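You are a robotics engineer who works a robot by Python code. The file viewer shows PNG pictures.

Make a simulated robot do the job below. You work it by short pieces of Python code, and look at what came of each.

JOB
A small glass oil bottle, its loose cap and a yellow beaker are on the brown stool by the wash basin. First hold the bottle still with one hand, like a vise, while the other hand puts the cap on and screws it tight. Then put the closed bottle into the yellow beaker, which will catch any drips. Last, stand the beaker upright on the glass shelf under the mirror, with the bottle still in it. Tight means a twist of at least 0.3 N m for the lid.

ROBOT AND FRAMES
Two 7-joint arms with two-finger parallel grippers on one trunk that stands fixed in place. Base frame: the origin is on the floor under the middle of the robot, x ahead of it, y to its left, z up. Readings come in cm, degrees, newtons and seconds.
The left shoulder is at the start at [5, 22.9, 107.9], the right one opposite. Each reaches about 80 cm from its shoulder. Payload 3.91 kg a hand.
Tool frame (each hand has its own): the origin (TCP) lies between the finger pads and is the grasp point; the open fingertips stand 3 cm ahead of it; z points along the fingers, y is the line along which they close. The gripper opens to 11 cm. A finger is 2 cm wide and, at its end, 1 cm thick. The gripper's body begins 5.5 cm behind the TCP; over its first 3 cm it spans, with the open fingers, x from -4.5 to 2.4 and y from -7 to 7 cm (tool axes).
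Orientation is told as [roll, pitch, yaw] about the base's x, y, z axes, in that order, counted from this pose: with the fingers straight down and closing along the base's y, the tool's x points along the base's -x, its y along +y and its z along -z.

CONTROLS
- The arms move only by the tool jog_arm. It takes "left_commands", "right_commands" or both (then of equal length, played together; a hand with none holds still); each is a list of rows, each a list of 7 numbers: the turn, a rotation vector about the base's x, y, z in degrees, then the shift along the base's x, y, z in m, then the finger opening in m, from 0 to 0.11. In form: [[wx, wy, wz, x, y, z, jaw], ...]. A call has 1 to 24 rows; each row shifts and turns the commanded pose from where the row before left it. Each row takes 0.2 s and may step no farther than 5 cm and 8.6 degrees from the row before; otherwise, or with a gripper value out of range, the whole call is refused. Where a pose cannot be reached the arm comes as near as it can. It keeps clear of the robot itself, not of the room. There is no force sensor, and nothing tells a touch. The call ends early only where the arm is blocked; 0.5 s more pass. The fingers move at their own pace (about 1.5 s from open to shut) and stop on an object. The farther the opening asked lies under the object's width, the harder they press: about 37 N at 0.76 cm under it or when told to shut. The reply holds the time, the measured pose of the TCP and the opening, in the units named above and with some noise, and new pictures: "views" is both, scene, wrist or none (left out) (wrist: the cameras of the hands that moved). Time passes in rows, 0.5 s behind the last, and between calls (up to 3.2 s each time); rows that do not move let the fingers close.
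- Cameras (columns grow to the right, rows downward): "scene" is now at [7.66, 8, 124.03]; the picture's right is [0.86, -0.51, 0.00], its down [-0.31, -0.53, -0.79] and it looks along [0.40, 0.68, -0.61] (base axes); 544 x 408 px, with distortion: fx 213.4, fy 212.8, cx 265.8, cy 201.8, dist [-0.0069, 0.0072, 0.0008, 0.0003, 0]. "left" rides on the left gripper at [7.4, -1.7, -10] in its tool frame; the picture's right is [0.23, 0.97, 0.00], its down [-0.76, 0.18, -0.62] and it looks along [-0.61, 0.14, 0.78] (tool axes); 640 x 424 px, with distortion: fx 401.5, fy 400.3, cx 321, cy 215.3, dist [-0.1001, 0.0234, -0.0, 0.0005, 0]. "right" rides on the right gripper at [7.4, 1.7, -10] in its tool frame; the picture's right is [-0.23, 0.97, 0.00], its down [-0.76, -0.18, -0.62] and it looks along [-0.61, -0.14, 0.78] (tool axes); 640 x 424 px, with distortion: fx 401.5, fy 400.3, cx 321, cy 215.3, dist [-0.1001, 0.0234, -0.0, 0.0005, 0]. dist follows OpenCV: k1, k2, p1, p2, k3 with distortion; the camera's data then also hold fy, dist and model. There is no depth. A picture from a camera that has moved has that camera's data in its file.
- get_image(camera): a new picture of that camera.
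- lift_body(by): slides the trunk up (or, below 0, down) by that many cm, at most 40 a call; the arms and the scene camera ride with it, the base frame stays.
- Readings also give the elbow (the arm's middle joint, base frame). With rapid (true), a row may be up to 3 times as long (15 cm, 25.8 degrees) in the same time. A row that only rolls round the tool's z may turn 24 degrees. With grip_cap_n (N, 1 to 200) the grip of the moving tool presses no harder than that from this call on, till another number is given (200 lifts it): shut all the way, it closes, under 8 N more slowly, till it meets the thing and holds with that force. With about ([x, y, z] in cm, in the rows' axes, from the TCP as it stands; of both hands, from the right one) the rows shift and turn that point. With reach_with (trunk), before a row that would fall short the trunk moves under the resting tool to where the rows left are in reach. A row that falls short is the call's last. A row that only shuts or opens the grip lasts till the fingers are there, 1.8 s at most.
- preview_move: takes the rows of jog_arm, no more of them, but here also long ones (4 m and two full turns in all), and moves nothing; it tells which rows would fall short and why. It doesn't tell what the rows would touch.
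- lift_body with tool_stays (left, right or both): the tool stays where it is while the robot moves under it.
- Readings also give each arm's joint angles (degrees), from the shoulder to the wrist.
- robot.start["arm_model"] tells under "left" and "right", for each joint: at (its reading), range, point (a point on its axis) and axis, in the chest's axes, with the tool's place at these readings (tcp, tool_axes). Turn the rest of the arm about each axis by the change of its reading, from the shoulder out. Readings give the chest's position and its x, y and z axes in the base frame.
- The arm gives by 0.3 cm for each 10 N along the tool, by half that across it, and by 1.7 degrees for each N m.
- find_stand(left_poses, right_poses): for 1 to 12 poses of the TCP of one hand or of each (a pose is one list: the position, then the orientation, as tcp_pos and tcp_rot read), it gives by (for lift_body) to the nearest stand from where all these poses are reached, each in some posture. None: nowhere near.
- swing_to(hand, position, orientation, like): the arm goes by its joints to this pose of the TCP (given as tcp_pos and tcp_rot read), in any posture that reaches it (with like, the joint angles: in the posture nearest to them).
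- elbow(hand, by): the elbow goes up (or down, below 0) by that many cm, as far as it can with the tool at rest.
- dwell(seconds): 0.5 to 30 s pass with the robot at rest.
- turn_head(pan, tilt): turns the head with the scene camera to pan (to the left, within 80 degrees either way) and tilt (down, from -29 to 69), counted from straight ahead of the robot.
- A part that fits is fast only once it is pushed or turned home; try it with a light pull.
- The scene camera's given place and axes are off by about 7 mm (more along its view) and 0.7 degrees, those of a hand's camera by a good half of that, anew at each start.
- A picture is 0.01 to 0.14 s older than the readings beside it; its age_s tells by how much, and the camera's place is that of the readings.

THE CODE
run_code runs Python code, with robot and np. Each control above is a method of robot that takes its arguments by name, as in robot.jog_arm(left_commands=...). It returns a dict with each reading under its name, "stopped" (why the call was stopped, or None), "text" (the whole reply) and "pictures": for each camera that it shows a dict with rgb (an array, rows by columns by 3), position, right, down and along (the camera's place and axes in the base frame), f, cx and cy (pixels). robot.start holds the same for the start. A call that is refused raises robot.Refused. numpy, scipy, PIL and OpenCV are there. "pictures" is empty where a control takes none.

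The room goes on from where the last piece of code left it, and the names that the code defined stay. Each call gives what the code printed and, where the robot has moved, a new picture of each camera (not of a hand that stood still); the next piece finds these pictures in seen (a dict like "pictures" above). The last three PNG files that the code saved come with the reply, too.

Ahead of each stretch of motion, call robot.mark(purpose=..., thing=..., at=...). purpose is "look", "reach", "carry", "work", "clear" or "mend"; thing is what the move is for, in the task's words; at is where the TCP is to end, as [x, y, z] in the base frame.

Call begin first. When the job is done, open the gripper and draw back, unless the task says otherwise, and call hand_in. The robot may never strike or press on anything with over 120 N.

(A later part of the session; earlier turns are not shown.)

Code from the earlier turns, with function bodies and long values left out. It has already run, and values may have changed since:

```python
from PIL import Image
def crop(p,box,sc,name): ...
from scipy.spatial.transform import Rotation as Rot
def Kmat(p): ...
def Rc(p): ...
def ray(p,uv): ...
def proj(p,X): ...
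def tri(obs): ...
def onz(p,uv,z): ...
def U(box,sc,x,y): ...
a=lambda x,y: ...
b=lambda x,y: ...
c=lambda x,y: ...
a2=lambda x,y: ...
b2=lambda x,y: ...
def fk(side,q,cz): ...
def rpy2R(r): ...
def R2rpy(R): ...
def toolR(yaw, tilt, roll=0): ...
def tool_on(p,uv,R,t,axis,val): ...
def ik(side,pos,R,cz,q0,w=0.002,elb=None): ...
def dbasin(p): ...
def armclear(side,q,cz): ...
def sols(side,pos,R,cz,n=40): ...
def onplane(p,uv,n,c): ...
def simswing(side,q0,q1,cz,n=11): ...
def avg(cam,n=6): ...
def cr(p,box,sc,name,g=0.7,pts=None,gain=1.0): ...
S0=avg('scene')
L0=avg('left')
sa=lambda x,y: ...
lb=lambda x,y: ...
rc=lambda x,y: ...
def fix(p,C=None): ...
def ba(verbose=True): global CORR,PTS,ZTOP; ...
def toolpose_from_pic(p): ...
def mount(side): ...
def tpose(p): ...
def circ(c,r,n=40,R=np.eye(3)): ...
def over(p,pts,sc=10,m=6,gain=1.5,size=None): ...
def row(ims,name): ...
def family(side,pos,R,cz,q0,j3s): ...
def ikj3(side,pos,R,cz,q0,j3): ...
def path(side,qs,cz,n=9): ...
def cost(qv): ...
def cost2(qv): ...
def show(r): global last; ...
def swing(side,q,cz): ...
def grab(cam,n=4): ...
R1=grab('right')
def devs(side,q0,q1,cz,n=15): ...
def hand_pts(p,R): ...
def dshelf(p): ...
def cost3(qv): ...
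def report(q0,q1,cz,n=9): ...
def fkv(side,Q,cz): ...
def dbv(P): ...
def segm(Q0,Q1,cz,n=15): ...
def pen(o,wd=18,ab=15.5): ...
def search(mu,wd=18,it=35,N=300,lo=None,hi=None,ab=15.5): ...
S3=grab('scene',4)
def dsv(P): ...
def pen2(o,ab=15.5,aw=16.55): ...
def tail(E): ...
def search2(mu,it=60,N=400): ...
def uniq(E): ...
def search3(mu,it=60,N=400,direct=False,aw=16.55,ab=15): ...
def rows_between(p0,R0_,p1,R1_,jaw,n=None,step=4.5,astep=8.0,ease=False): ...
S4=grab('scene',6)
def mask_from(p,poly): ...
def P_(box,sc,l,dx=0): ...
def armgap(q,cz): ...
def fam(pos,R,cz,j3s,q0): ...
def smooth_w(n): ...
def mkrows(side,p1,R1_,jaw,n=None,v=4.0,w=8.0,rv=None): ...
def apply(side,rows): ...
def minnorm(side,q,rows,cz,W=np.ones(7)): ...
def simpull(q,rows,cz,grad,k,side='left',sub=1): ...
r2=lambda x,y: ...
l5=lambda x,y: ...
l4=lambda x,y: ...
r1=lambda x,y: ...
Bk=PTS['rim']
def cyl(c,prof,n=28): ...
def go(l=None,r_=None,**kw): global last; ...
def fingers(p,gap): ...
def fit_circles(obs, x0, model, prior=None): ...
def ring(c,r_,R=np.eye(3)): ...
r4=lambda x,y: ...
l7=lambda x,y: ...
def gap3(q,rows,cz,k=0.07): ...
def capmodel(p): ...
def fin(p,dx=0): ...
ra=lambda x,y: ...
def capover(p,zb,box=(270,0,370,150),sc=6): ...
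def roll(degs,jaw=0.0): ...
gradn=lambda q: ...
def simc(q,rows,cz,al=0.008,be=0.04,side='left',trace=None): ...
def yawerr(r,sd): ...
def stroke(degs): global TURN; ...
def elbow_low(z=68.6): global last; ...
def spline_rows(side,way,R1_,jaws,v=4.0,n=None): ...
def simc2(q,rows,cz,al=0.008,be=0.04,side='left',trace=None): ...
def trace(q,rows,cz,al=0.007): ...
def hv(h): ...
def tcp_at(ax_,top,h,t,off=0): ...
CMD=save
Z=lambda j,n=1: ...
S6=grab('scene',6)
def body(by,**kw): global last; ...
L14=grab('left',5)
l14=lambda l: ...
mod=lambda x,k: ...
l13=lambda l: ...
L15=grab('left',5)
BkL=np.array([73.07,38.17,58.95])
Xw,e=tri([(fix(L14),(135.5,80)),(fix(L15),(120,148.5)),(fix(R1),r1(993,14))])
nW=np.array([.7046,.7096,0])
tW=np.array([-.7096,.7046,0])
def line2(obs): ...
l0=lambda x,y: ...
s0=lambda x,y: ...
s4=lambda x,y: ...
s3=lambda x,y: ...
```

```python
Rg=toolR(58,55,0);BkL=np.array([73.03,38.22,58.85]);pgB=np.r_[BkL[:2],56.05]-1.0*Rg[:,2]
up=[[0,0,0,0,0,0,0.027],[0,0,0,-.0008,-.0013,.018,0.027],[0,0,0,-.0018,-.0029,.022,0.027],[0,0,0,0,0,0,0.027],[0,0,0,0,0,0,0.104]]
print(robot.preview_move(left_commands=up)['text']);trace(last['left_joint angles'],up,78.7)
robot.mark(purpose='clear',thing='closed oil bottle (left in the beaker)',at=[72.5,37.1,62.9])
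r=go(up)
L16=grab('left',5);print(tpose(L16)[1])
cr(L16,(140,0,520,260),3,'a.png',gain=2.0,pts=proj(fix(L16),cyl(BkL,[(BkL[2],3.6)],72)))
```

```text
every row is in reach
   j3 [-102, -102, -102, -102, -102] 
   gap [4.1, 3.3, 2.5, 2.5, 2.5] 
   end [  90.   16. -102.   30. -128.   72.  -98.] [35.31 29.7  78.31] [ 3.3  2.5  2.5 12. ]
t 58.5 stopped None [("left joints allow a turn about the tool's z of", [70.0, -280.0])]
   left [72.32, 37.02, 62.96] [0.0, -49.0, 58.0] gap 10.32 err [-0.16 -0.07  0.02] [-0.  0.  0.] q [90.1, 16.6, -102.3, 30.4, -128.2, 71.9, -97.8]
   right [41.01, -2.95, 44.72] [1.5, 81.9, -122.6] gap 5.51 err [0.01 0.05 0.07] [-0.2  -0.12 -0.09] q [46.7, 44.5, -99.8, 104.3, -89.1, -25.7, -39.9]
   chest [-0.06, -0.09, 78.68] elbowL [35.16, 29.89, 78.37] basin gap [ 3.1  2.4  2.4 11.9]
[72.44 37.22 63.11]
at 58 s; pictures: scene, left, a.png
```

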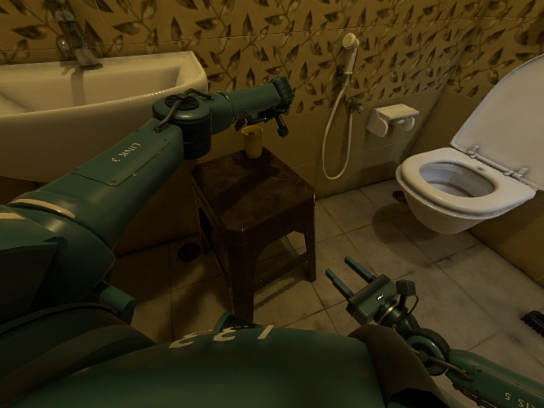

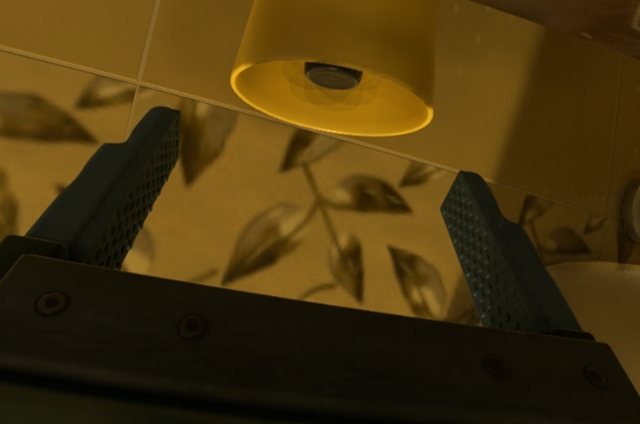

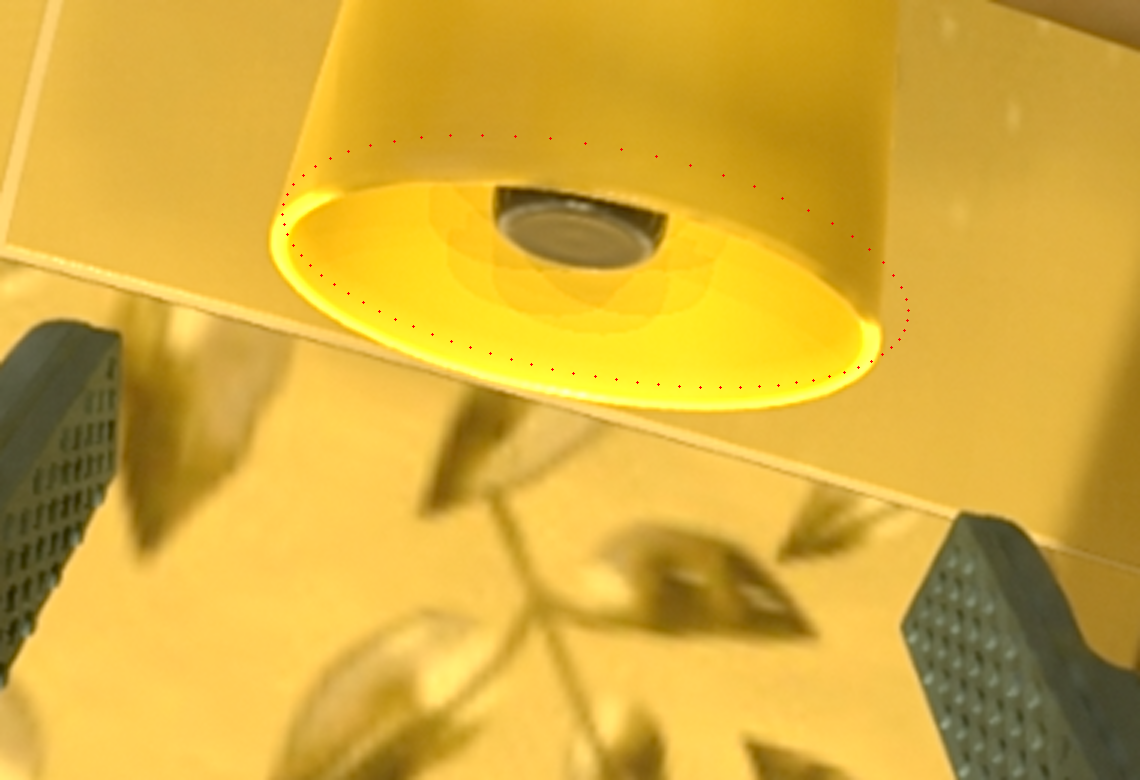

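```python
obs=[(fix(L16),'out',l14([(270,240),(300,295),(380,345),(500,385),(700,411),(820,397),(870,370),(883,340)])),(fix(L16),'in',l14([(330,198),(420,183),(520,187),(640,206),(760,246),(830,291)]))]
x,e=fit_circles(obs,np.r_[Bk,3.6],mod,prior=lambda x:[(x[3]-3.6)*1000]);print(x,np.round(e,1))
print('tile',proj(fix(L16),Xw),proj(fix(L14),Xw))
row([cr(L14,(110,55,170,105),8,None,gain=2),cr(L16,(110,55,170,105),8,None,gain=2)],'a.png')
Bn=x[:3]
```

```text
[73.43 38.7  59.07  3.6 ] [-1.1  0.   1.1  1.2  0.7 -0.  -0.5 -0.   0.6  0.4  0.   0.5  0.6 -0.6  0. ]
tile [[138.9   80.07]] [[136.4   77.64]]
at 58 s; pictures: a.png
```

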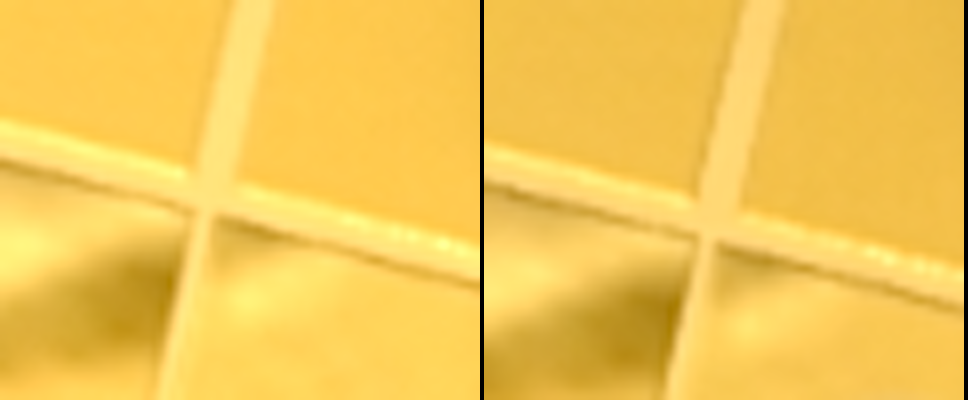

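```python
Rg=toolR(57,56,0);BkL=np.array([73.45,38.57,58.9]);pgB=np.r_[BkL[:2],56.1]-1.2*Rg[:,2]
rows=mkrows('left',pgB,Rg,0.104,n=5)
pv=robot.preview_move(left_commands=rows)['text'];print(pv,pgB);trace(last['left_joint angles'],rows,78.7)
robot.mark(purpose='reach',thing='yellow beaker',at=[float(x) for x in pgB])
if pv=='every row is in reach':
    r=go(rows)
    L17=grab('left',4);print(tpose(L17)[1])
    cr(L17,(100,0,540,330),2,'a.png',gain=2.0,pts=proj(fix(L17),np.vstack([cyl(BkL,[(BkL[2],3.65),(56.1,3.45)],72),fingers(L17,10.32)])))
```

```text
every row is in reach [72.91 37.74 56.77]
   j3 [-103, -104, -105, -106, -107] 
   gap [2.5, 2.9, 3.6, 4.4, 4.8] 
   end [  83.   14. -107.   26. -135.   65.  -90.] [35.25 28.51 74.41] [ 5.5  4.8  4.8 13.2]
t 59.9 stopped None [("left joints allow a turn about the tool's z of", [80.0, -270.0])]
   left [72.93, 37.75, 56.96] [0.4, -56.2, 56.6] gap 10.32 err [0.02 0.01 0.19] [ 0.29  0.08 -0.07] q [83.0, 13.8, -107.2, 25.9, -134.8, 64.2, -89.8]
   right [41.01, -2.95, 44.72] [1.5, 81.9, -122.6] gap 5.51 err [0.01 0.05 0.07] [-0.2  -0.12 -0.09] q [46.7, 44.5, -99.8, 104.3, -89.1, -25.7, -39.9]
   chest [-0.06, -0.09, 78.68] elbowL [35.17, 28.45, 74.32] basin gap [ 5.6  4.9  4.9 13.2]
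[72.74 37.85 57.03]
at 60 s; pictures: scene, left, a.png
```

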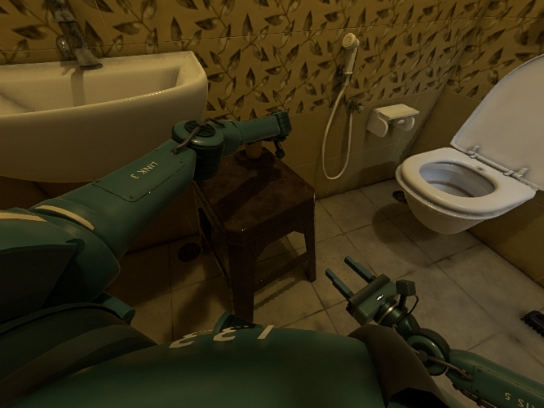

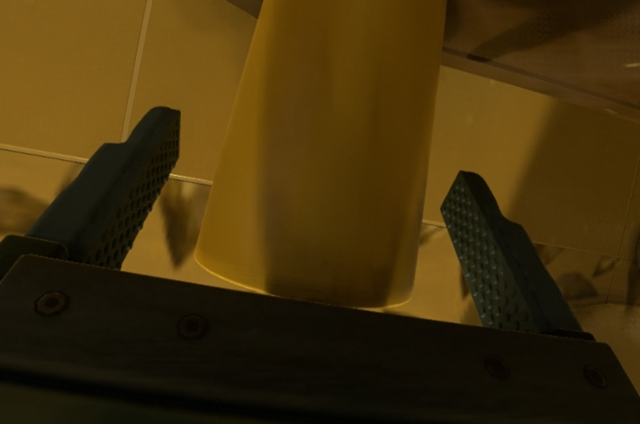

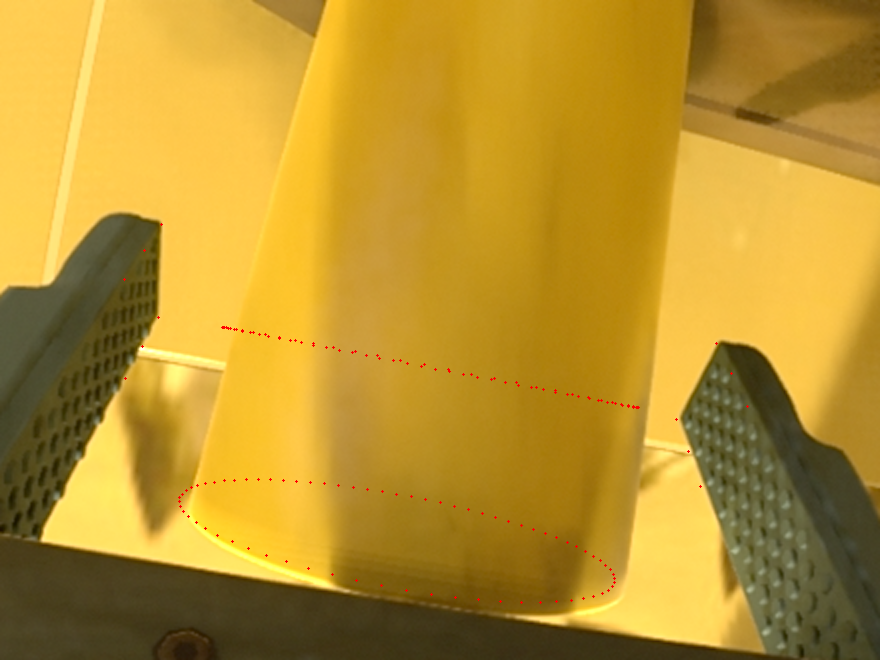

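```python
r=go(Z(0.0,1),grip_cap_n=15)
L18=grab('left',4);print(tpose(L18)[1])
row([cr(L17,(100,0,540,330),1,None,gain=2.0),cr(L18,(100,0,540,330),1,None,gain=2.0)],'a.png')
qg=np.array(last['left_joint angles']);print([float(armgap(qg,z).min()) for z in np.linspace(78.7,104,14)])
save={k:[v[0].copy(),v[1].copy()] for k,v in CMD.items()}
UP=25;CMD['left'][0]=CMD['left'][0]+[0,0,UP]
Rs=toolR(45,56,0);gh=56.25-48.85  # grip height over the beaker's base
def tcpS(d,t,zb): return d*nW+t*tW+[0,0,zb+gh]-1.2*Rs[:,2]
way=[tcpS(76.5,-21,88),tcpS(73,-11,103),tcpS(73,-2,109.5),tcpS(77,4.5,110.6),tcpS(82.8,7,110.0)]
rows3=spline_rows('left',way,Rs,[0,0],v=3.4)
p,R=CMD['left'];tr=[];simc2(qg,rows3,78.7+UP,0.007,trace=tr)
for x,q in zip(rows3,tr):
    R=Rot.from_rotvec(x[:3],degrees=True).as_matrix()@R;p=p+100*np.array(x[3:6]);c_=p+1.2*R[:,2];el=fk('left',q,78.7+UP)[2][3]
    print('d %.1f t %.1f zb %.1f'%(c_@nW,c_@tW,c_[2]-gh),np.round(q),el,'wallL %.1f'%((el[0]-el[1]+70.5)/1.414),armgap(q,78.7+UP).min())
CMD=save
print('shelf right end t',onz(fix(S0),s0(665,425),106)@tW,'left',onz(fix(S0),(197,109.5),106)@tW,'post',onplane(fix(S0),s0(145,350),nW,78.8)@tW,'bracket',onplane(fix(S0),s0(300,240),nW,89.5),onplane(fix(S0),s0(300,240),nW,89.5)@tW)
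print('mirror',[ (onplane(fix(S0),uv,nW,88.2)@tW,onplane(fix(S0),uv,nW,88.2)[2]) for uv in [(250,62.5),(315,62.5),(338,25),(228,25)]],'hook',onplane(fix(S0),(403,75),nW,86),onplane(fix(S0),(403,75),nW,86)@tW)
```

```text
t 61.9 stopped None [("left joints allow a turn about the tool's z of", [80.0, -270.0])]
   left [72.93, 37.71, 56.94] [0.4, -56.1, 56.4] gap 6.96 err [ 0.02 -0.03  0.17] [ 0.21  0.13 -0.27] q [83.0, 13.8, -107.2, 26.0, -134.8, 64.2, -89.8]
   right [40.95, -2.97, 44.72] [1.5, 81.9, -122.6] gap 5.51 err [-0.05  0.03  0.07] [-0.2  -0.12 -0.09] q [46.7, 44.5, -99.8, 104.3, -89.2, -25.7, -39.8]
   chest [-0.06, -0.09, 78.68] elbowL [35.17, 28.45, 74.32] basin gap [ 5.6  4.9  4.9 13.2]
[72.74 37.81 57.01]
[4.9, 4.2, 3.8, 3.3, 3.0, 2.8, 3.1, 3.8, 4.8, 6.1, 7.6, 9.1, 10.8, 12.5]
d 78.9 t -24.6 zb 75.0 [  85.   17. -107.   33. -135.   67.  -89.] [ 35.05  30.12 100.54] wallL 53.3 12.6
d 78.5 t -24.0 zb 77.6 [  89.   22. -107.   42. -136.   71.  -88.] [ 34.52  32.51 102.47] wallL 51.3 13.9
d 77.9 t -23.2 zb 80.8 [  93.   26. -107.   50. -135.   74.  -88.] [ 33.72  34.72 104.5 ] wallL 49.2 15.5
d 77.3 t -22.3 zb 84.0 [  96.   30. -106.   57. -135.   78.  -89.] [ 32.8   36.52 106.26] wallL 47.2 17.1
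d 76.7 t -21.2 zb 87.1 [ 100.   33. -105.   62. -135.   81.  -91.] [ 31.77  38.13 107.8 ] wallL 45.4 18.6
d 76.0 t -19.9 zb 90.1 [ 103.   36. -104.   67. -134.   83.  -93.] [ 30.6   39.64 109.14] wallL 43.5 19.9
d 75.3 t -18.4 zb 93.0 [ 106.   39. -102.   72. -133.   86.  -95.] [ 29.31  41.09 110.28] wallL 41.5 21.0
d 74.7 t -16.7 zb 95.9 [ 109.   43. -101.   76. -133.   89.  -98.] [ 27.91  42.49 111.21] wallL 39.5 22.0
d 74.0 t -14.7 zb 98.6 [ 112.   46.  -99.   80. -132.   91. -101.] [ 26.44  43.83 111.93] wallL 37.6 22.7
d 73.4 t -12.6 zb 101.2 [ 114.   49.  -97.   83. -132.   93. -104.] [ 24.91  45.09 112.44] wallL 35.6 23.3
d 72.9 t -10.3 zb 103.6 [ 117.   52.  -95.   86. -131.   95. -108.] [ 23.35  46.28 112.74] wallL 33.6 23.6
d 72.5 t -7.7 zb 106.0 [ 119.   56.  -92.   87. -130.   97. -112.] [ 21.81  47.37 112.84] wallL 31.8 23.8
d 72.5 t -5.0 zb 108.0 [ 120.   59.  -89.   88. -130.   99. -117.] [ 20.3   48.4  112.68] wallL 30.0 23.7
d 73.0 t -2.0 zb 109.5 [ 121.   62.  -86.   88. -130.   99. -122.] [ 18.83  49.38 112.21] wallL 28.3 23.3
d 74.2 t 1.1 zb 110.3 [ 121.   65.  -83.   87. -130.   97. -128.] [ 17.49  50.27 111.45] wallL 26.7 22.6
d 76.2 t 3.8 zb 110.6 [ 120.   68.  -80.   84. -131.   95. -134.] [ 16.64  50.84 110.7 ] wallL 25.7 21.9
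d 78.9 t 5.7 zb 110.5 [ 117.   68.  -78.   78. -132.   90. -139.] [ 16.69  50.93 110.26] wallL 25.6 21.5
d 81.5 t 6.6 zb 110.2 [ 116.   67.  -76.   71. -132.   86. -143.] [ 17.36  50.66 110.17] wallL 26.3 21.4
d 82.8 t 7.0 zb 110.0 [ 115.   66.  -75.   68. -132.   84. -146.] [ 17.84  50.43 110.2 ] wallL 26.8 21.4
shelf right end t -9.099404513292363 left 40.27838524571669 post 0.12246418334909823 bracket [ 64.9   61.69 106.41] -2.585133544998876
mirror [(np.float64(25.09878190339226), np.float64(118.08055285526378)), (np.float64(4.689339842333113), np.float64(118.16161502127805)), (np.float64(-0.34428982660094143), np.float64(126.6671619192818)), (np.float64(31.39307827859931), np.float64(127.47045271965925))] hook [ 74.47  47.25 115.53] -19.551902053187952
at 62 s; pictures: scene, left, a.png
```

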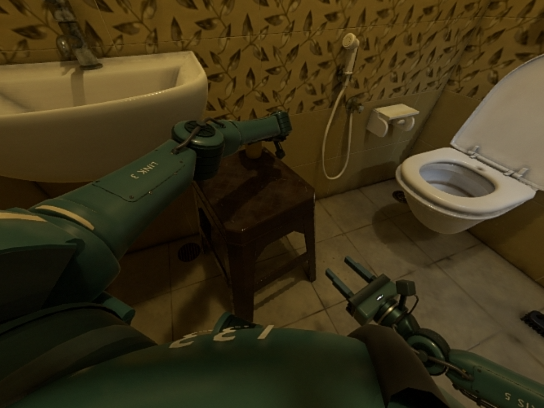

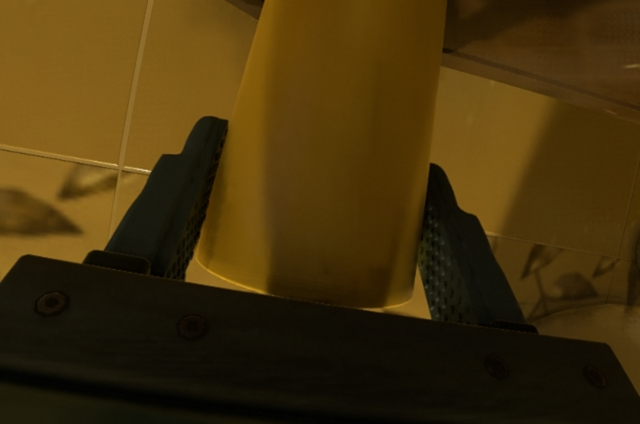

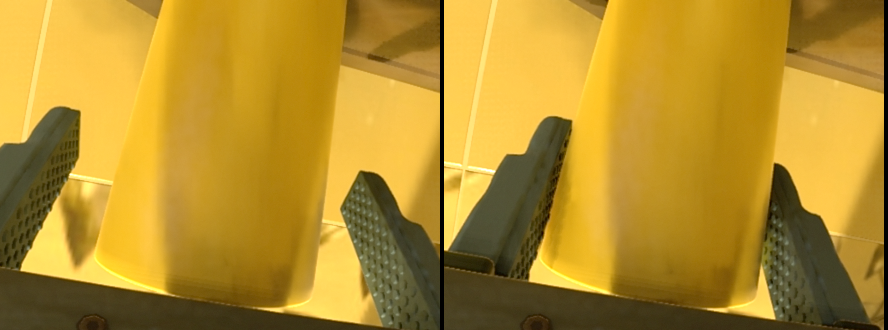

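```python
robot.mark(purpose='carry',thing='yellow beaker with the bottle (to the glass shelf)',at=[float(x) for x in tcpS(83.8,8,106)])
r=body(25)
r=robot.turn_head(pan=48,tilt=22);last=r
L19=grab('left',3);S7=grab('scene',5)
row([cr(L18,(100,0,540,330),1,None,gain=2.0),cr(L19,(100,0,540,330),1,None,gain=2.0)],'a.png')
cr(S7,(150,90,400,260),5,'b.png',gain=1.5)
```

```text
left [72.96, 37.77, 81.84] [0.3, -56.1, 56.5] gap 6.96 err [0.05 0.03 0.07] q [83.2, 13.9, -106.8, 26.2, -135.0, 64.5, -90.0]
   right [41.0, -2.95, 69.57] [1.5, 81.9, -122.6] gap 5.51 err [-0.    0.05 -0.08] q [46.5, 44.8, -99.3, 104.9, -88.6, -25.3, -40.5]
t 65.4 None chest [-0.07, -0.01, 103.35] [-25.6, 24.7] basin gap [14.3 12.  12.4 14.9]
at 67 s; pictures: scene, right, left, a.png, b.png
```

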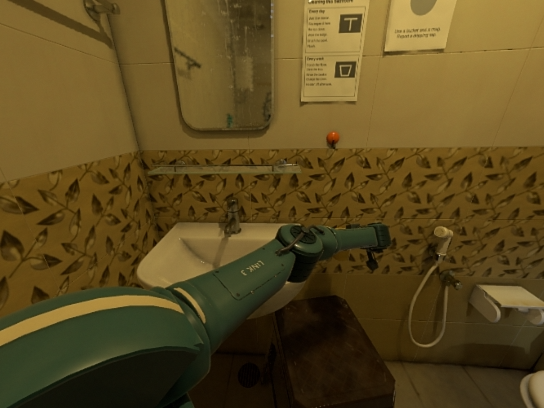

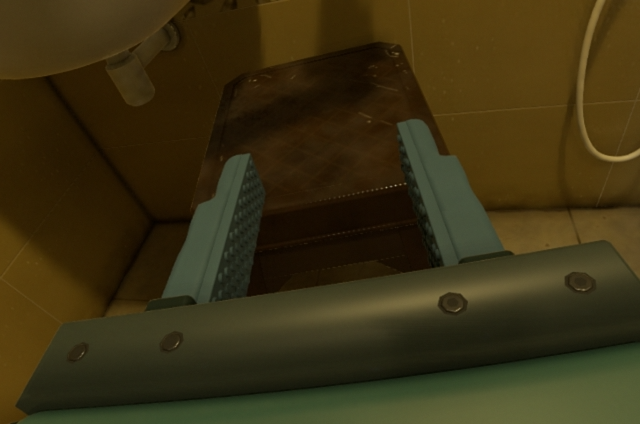

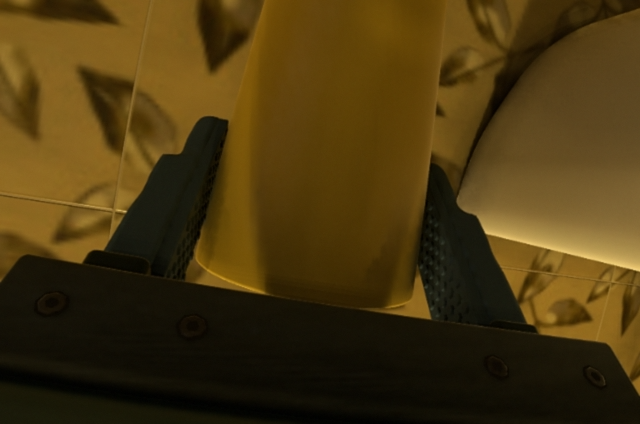

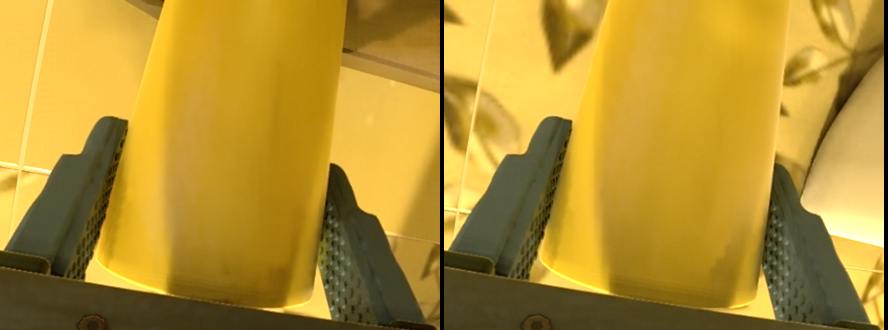

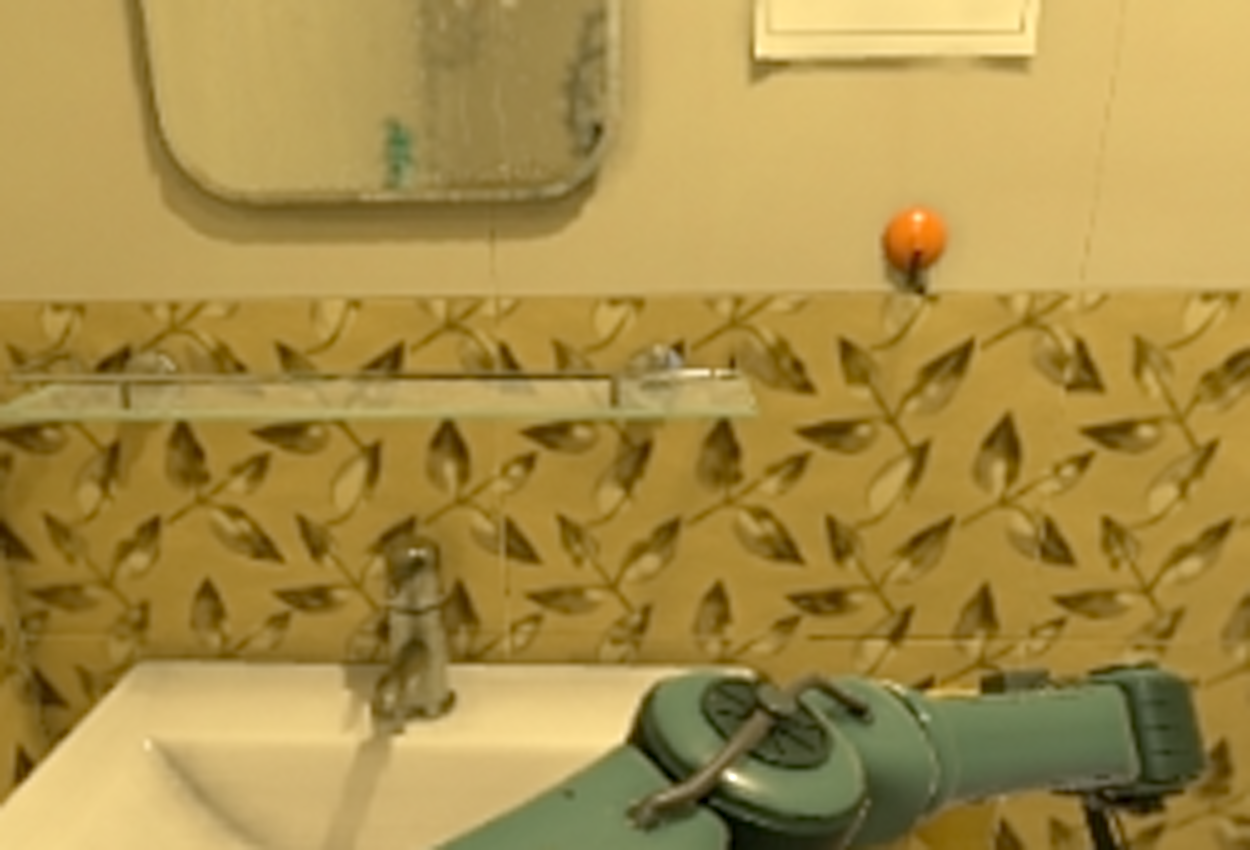

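```python
s7=lambda x,y:U((150,90),5,x,y);Sf=fix(S7)
print('front top',onplane(Sf,s7(520,409),nW,78.2),'rail',onplane(Sf,s7(520,373),nW,78.7),'back',onplane(Sf,s7(520,380),nW,89.7),'mirror',onplane(Sf,s7(520,203),nW,88),'end t',onplane(Sf,s7(757,412),nW,78.2)@tW)
way=[tcpS(76.5,-21,88),tcpS(72,-12,103),tcpS(72,-3,109.5),tcpS(75.5,4.5,110.8),tcpS(80.5,8,110.5)]
rows3=spline_rows('left',way,Rs,[0,0],v=3.4)
pv=robot.preview_move(left_commands=rows3)['text'];print(len(rows3),pv)
if pv=='every row is in reach':
    r=go(rows3)
    L20=grab('left',5);S8=grab('scene',5);print(tpose(L20)[1])
    cr(S8,(170,70,330,200),7,'b.png',gain=1.5)
```

```text
front top [ 50.89  59.67 106.01] rail [ 51.26  60.01 108.22] back [ 58.05  68.76 105.36] mirror [ 57.3   67.11 117.94] end t -9.047702082798038
19 every row is in reach
t 70.8 stopped None [("left joints allow a turn about the tool's z of", [30.0, -320.0])]
   left [50.42, 61.92, 118.53] [-0.2, -55.8, 45.2] gap 6.96 err [ 0.08 -0.14 -0.04] [-0.22  0.06  0.03] q [132.3, 69.3, -97.7, 73.7, -124.1, 83.4, -140.4]
   right [41.01, -2.93, 69.58] [1.3, 81.9, -122.7] gap 5.51 err [ 0.01  0.07 -0.07] [-0.18 -0.1   0.01] q [46.5, 44.6, -99.4, 104.6, -89.0, -25.4, -40.1]
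   chest [-0.01, 0.03, 103.6] elbowL [14.95, 51.11, 111.95] basin gap [25.  23.3 25.8 41.8]
[ 50.25  62.09 118.62]
at 71 s; pictures: scene, left, b.png
```

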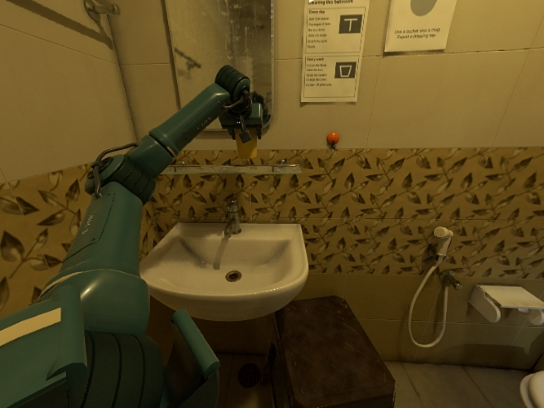

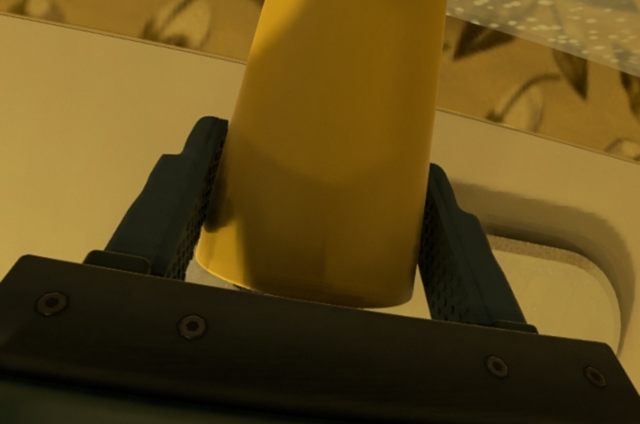

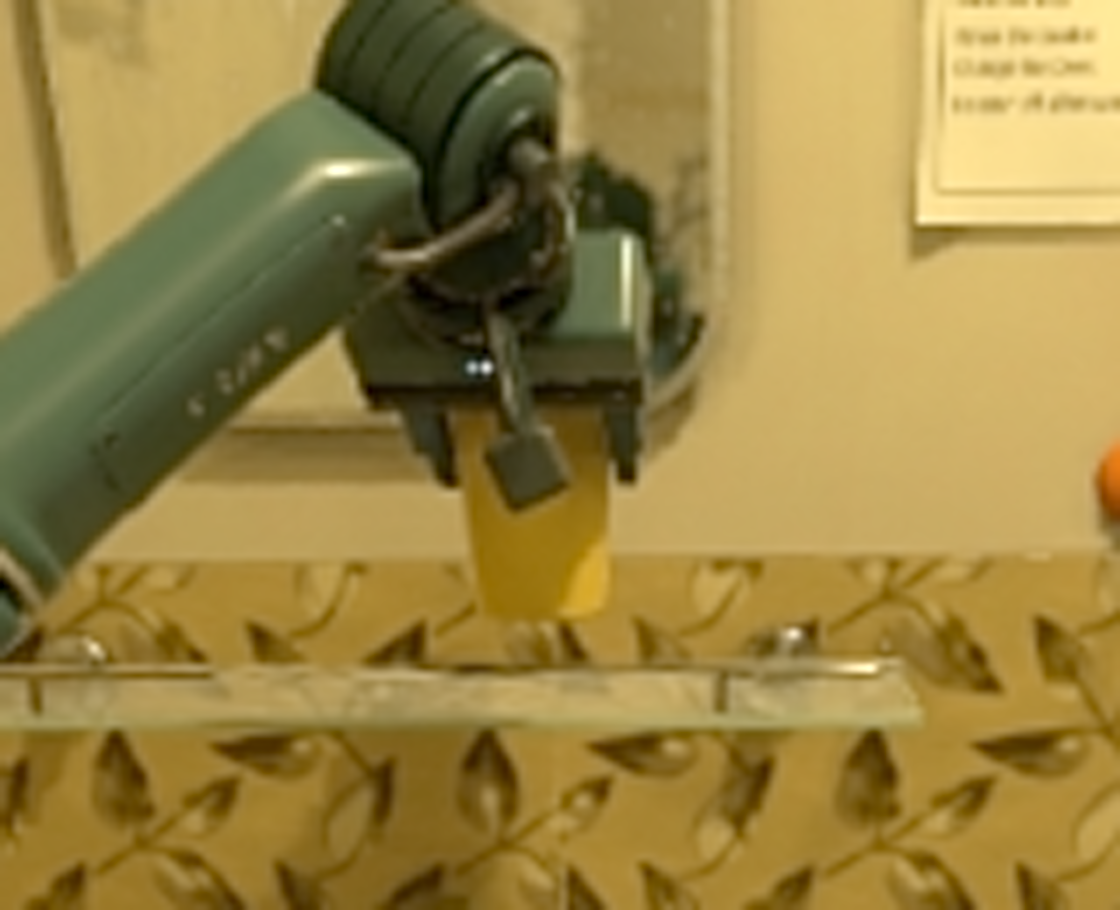

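```python
cr(L20,(430,0,640,270),4,'a.png',gain=1.8)
print('glass back',line2([(L0,l0(440,715)),(L0,l0(795,595)),(L20,(447,14)),(L20,(638,76))]))
print('band',line2([(S7,s7(520,297)),(S3,(400,167)),(L20,(2,13.5)),(L20,(440,108.5)),(L20,(638,162.5))]))
for uv in [(447,14),(638,76),(2,13.5),(440,108.5),(638,162.5)]: print(uv,onplane(fix(L20),uv,nW,89.7))
print('mirror',[(d,onplane(fix(L20),(520,238),nW,d)[2]) for d in (87,88,89,89.7)])
print('wall pt',onplane(fix(L20),(497,121),nW,89.7))
Rl_,tl_=tpose(L20);cB=tl_+1.2*Rl_[:,2];print('beaker d,t,z',cB@nW,cB@tW,cB[2])
print('base in scene',onplane(fix(S8),U((170,70),7,545,621),nW,80.5-2.8))
R18,t18=tpose(L18);print('grip over stool',t18[2]-48.85,last['left_tcp_pos'])
```

```text
glass back (array([ 74.19, 114.21]), array([-0.,  0.,  0., -0.]))
band (array([ 94.01, 110.67]), array([-0.12,  0.22, -0.08,  0.  , -0.03]))
(447, 14) [ 52.82  73.96 106.27]
(638, 76) [ 42.9   83.81 106.29]
(2, 13.5) [ 69.83  57.07 111.89]
(440, 108.5) [ 52.32  74.46 111.81]
(638, 162.5) [ 41.9   84.81 111.84]
mirror [(87, np.float64(118.32200280646671)), (88, np.float64(118.34650952065384)), (89, np.float64(118.37101623484095)), (89.7, np.float64(118.38817093477194))]
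wall pt [ 49.66  77.1  111.68]
beaker d,t,z 80.46110937005044 8.090708449823438 117.94710439780152
base in scene [ 49.32  60.53 110.41]
grip over stool 8.162013357042326 [50.42, 61.92, 118.53]
at 71 s; pictures: a.png
```

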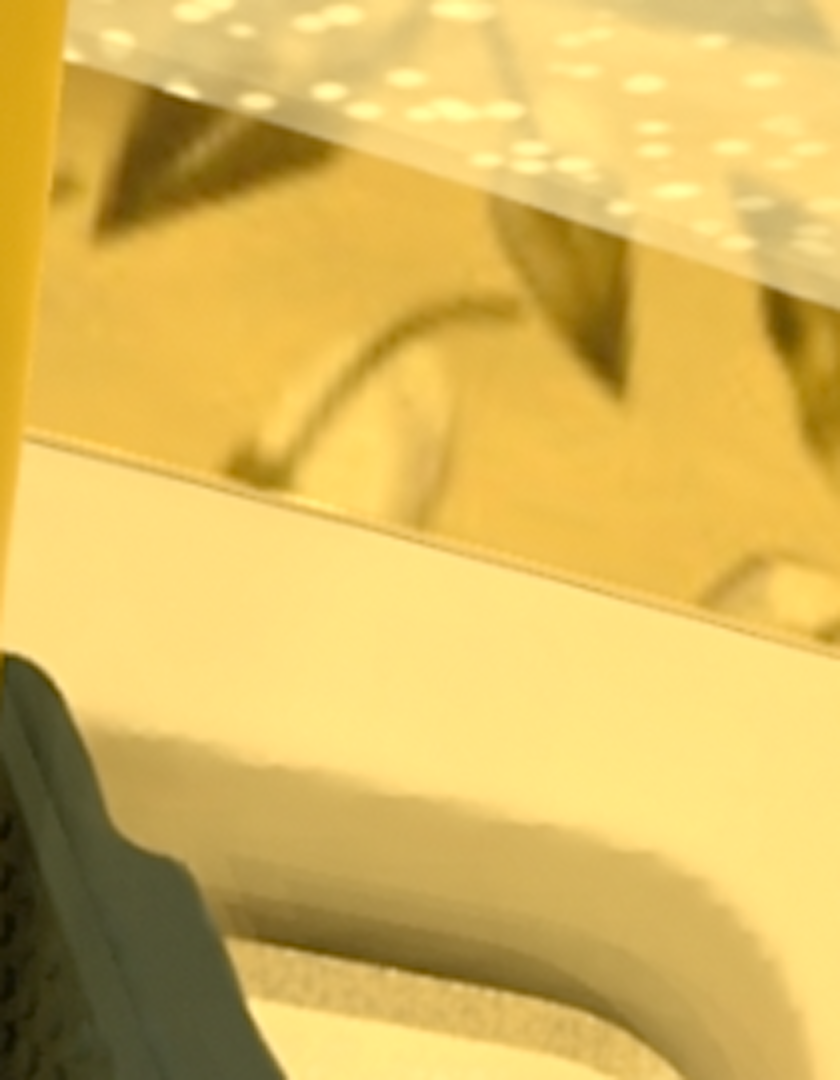

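```python
steps=[(1.0,-0.1),(1.2,-0.5),(0.2,-1.0),(0.2,-1.0),(0.4,-0.9),(0.1,-0.55),(0,-0.3),(0,-0.15)]
rows=[[0,0,0,float(a_*nW[0]/100),float(a_*nW[1]/100),b_/100,0.0] for a_,b_ in steps]
print(robot.preview_move(left_commands=rows)['text'])
r=go(rows)
L21=grab('left',5);S9=grab('scene',6);print(tpose(L21)[1],CMD['left'][0])
row([cr(L20,(100,0,540,330),1,None,gain=2.0),cr(L21,(100,0,540,330),1,None,gain=2.0)],'a.png')
cr(S9,(210,110,290,190),11,'b.png',gain=1.5)
```

```text
every row is in reach
t 72.6 stopped None [("left joints allow a turn about the tool's z of", [30.0, -320.0])]
   left [52.58, 64.26, 114.21] [-0.3, -55.8, 45.3] gap 6.96 err [0.06 0.   0.14] [-0.26  0.02  0.05] q [126.5, 70.6, -98.7, 71.5, -124.5, 75.9, -139.2]
   right [41.01, -2.94, 69.59] [1.4, 81.9, -122.7] gap 5.51 err [ 0.01  0.06 -0.06] [-0.19 -0.11 -0.09] q [46.5, 44.6, -99.4, 104.6, -89.0, -25.4, -40.1]
   chest [-0.02, 0.03, 103.61] elbowL [14.87, 51.16, 110.48] basin gap [23.8 21.7 24.3 37.4]
[ 52.53  64.28 114.18] [ 52.52  64.26 114.07]
at 73 s; pictures: scene, left, a.png, b.png
```

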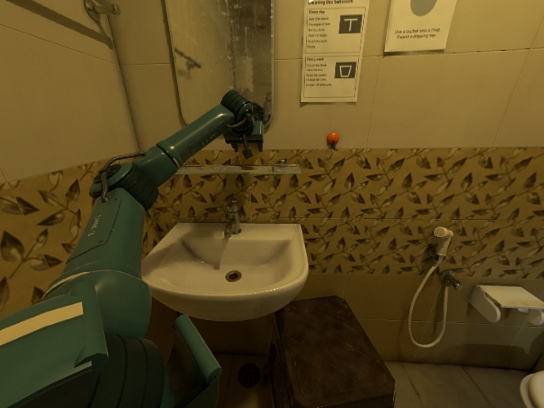

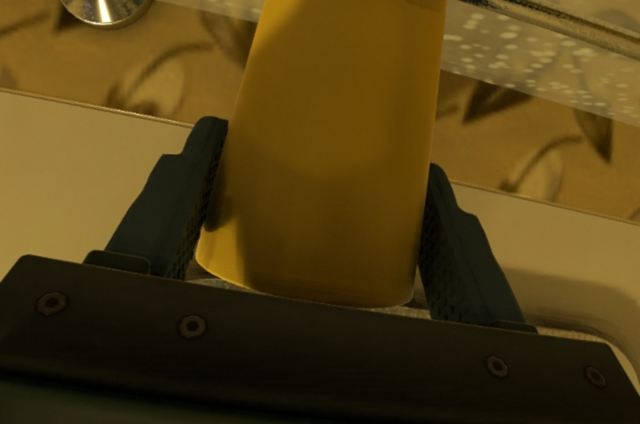

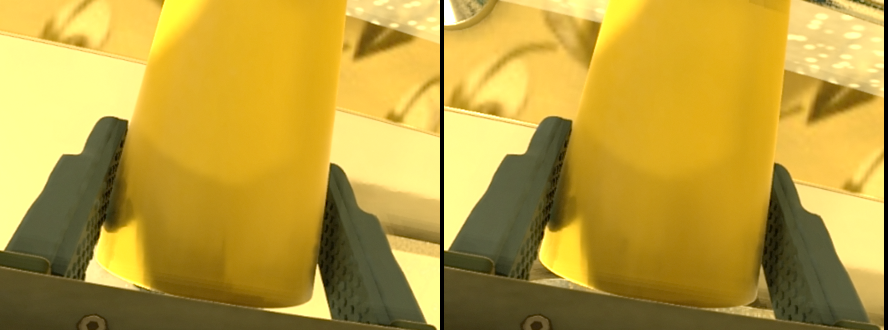

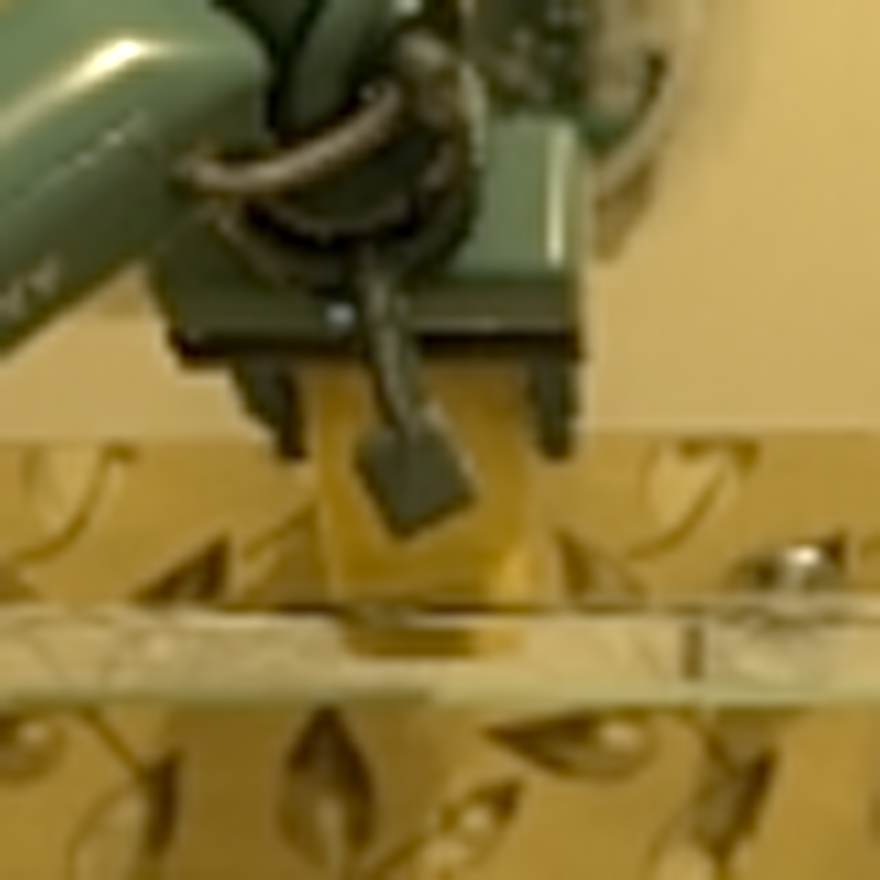

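```python
cr(L21,(430,0,640,200),5,'a.png',gain=1.8);cr(L20,(430,0,640,120),5,'b.png',gain=1.8)
```

```text
at 73 s; pictures: a.png, b.png
```

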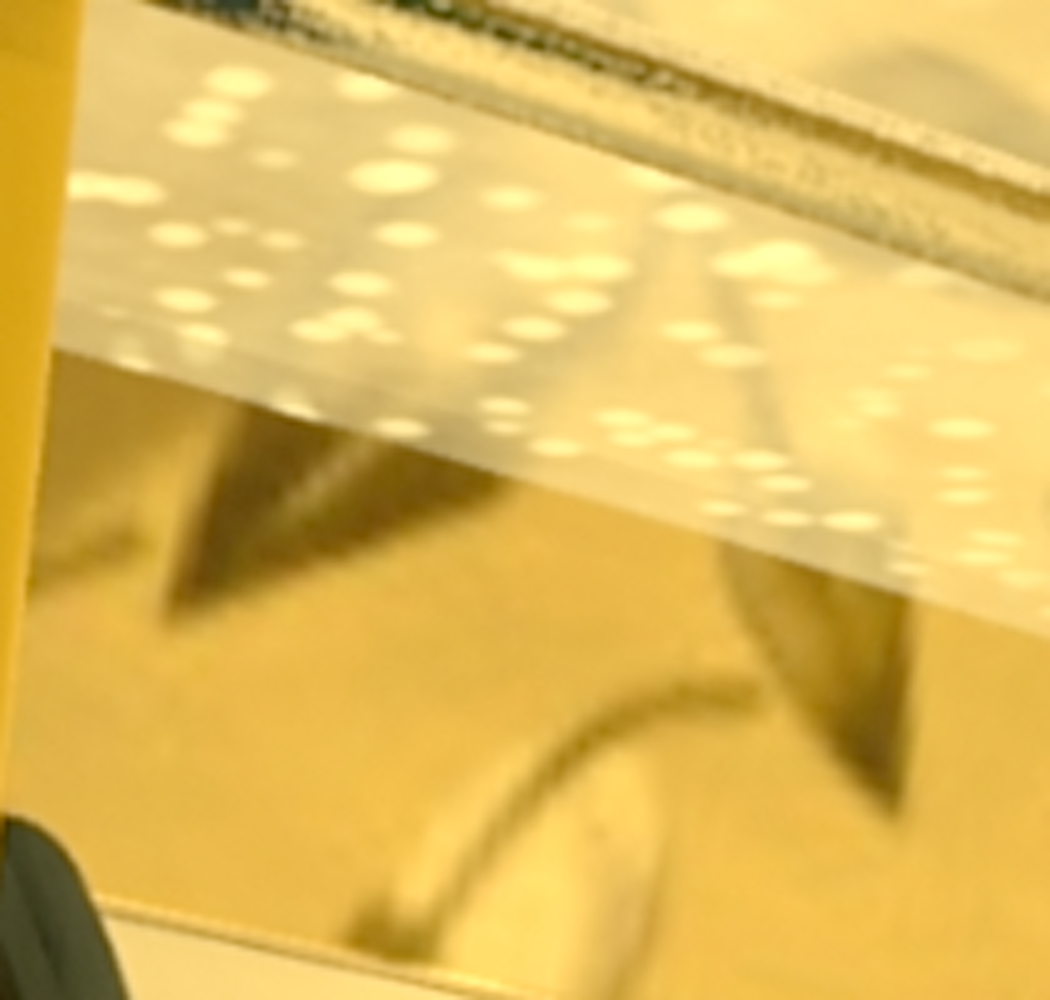

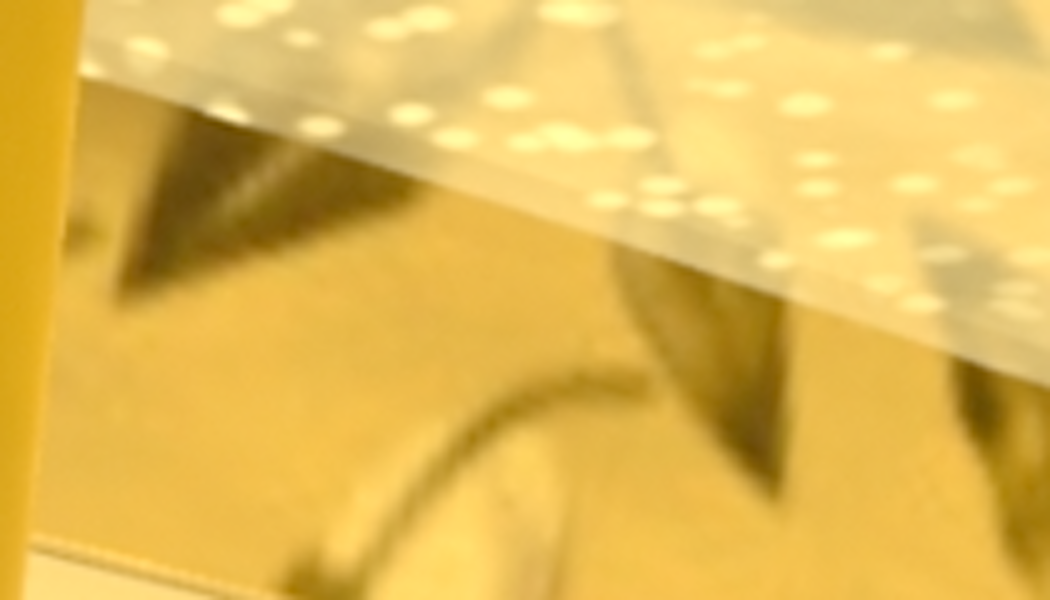

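```python
u5=lambda x,y:U((430,0),5,x,y)
for nm,a_,b_ in (('spot',(320,127),(402,428)),('spot',(147,47),(200,335)),('spot',(607,200),(722,508)),('spot',(774,260),(908,569)),('leaf',(122,298),(170,618)),('leaf',(775,497),(893,812)),('stem',(650,385),(765,695))):
    X,e=tri([(fix(L20),u5(*a_)),(fix(L21),u5(*b_))]);print(nm,'d %.2f z %.2f'%(X@nW,X[2]),e)
print('glass back on wall',onplane(fix(L21),u5(520,477),nW,89.7))
print('rail',line2([(L21,u5(800,165)),(L0,l0(225,483)),(L0,l0(790,292)),(S7,s7(520,373))]))
print('beaker base z',tpose(L21)[1][2]-8.16)
```

```text
spot d 89.85 z 106.02 [array([-0.6,  0.2]), array([ 0.7, -0.2])]
spot d 90.33 z 105.46 [array([-1. ,  0.3]), array([ 1.2, -0.3])]
spot d 89.51 z 105.98 [array([-0.8,  0.4]), array([ 1. , -0.4])]
spot d 89.48 z 106.04 [array([-0.7,  0.3]), array([ 0.8, -0.3])]
leaf d 90.74 z 108.37 [array([-0.8,  0.2]), array([ 1. , -0.2])]
leaf d 91.05 z 108.32 [array([-0.8,  0.3]), array([ 0.9, -0.3])]
stem d 90.73 z 107.49 [array([-0.3,  0.1]), array([ 0.4, -0.1])]
glass back on wall [ 49.69  77.07 106.25]
rail (array([ 78.65, 108.23]), array([-0.21,  0.15,  0.04,  0.01]))
beaker base z 106.01587421871574
at 73 s; pictures: none, as the robot has not moved
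```

```python
p0=CMD['left'][0].copy();hN=hv(45)
way=[p0-3*hN+[0,0,2.2],p0-8*hN+[0,0,6.5],p0-14*hN-2*tW+[0,0,11]]
rows=Z(0.098,1)+spline_rows('left',way,Rs,[0.098,0.098],v=3.2)
pv=robot.preview_move(left_commands=rows)['text'];print(pv)
tr=[];simc2(last['left_joint angles'],rows,103.6,0.007,trace=tr);els=[fk('left',q,103.6)[2][3] for q in tr];wl=[(e[0]-e[1]+70.5)/1.414 for e in els];print(np.round(wl,1),np.round(tr[-1]))
robot.mark(purpose='clear',thing='yellow beaker',at=[float(x) for x in way[-1]])
if pv=='every row is in reach' and min(wl)>14:
    r=go(rows)
    L22=grab('left',6);S10=grab('scene',6)
    Image.fromarray(cr(L22,(200,0,480,200),4,None,gain=1.8)[::-1,::-1]).save('a.png')
    cr(S10,(200,100,300,190),10,'b.png',gain=1.5)
```

```text
every row is in reach
[24.  23.8 23.4 23.2 23.2 23.6 24.3 25.  25.4] [ 127.   66.  -74.   88. -129.  108. -138.]
t 75.3 stopped None [("left joints allow a turn about the tool's z of", [40.0, -310.0])]
   left [44.03, 52.95, 125.06] [-0.3, -55.9, 45.4] gap 9.84 err [-0.01  0.   -0.01] [-0.19 -0.05  0.15] q [141.5, 67.1, -93.1, 88.2, -122.3, 103.5, -134.3]
   right [41.01, -2.94, 69.59] [1.4, 81.9, -122.7] gap 5.51 err [ 0.01  0.06 -0.06] [-0.19 -0.11 -0.09] q [46.5, 44.6, -99.4, 104.6, -89.0, -25.4, -40.1]
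   chest [-0.02, 0.03, 103.61] elbowL [13.61, 50.87, 114.23] basin gap [26.8 26.1 28.2 48.4]
at 75 s; pictures: scene, left, a.png, b.png
```

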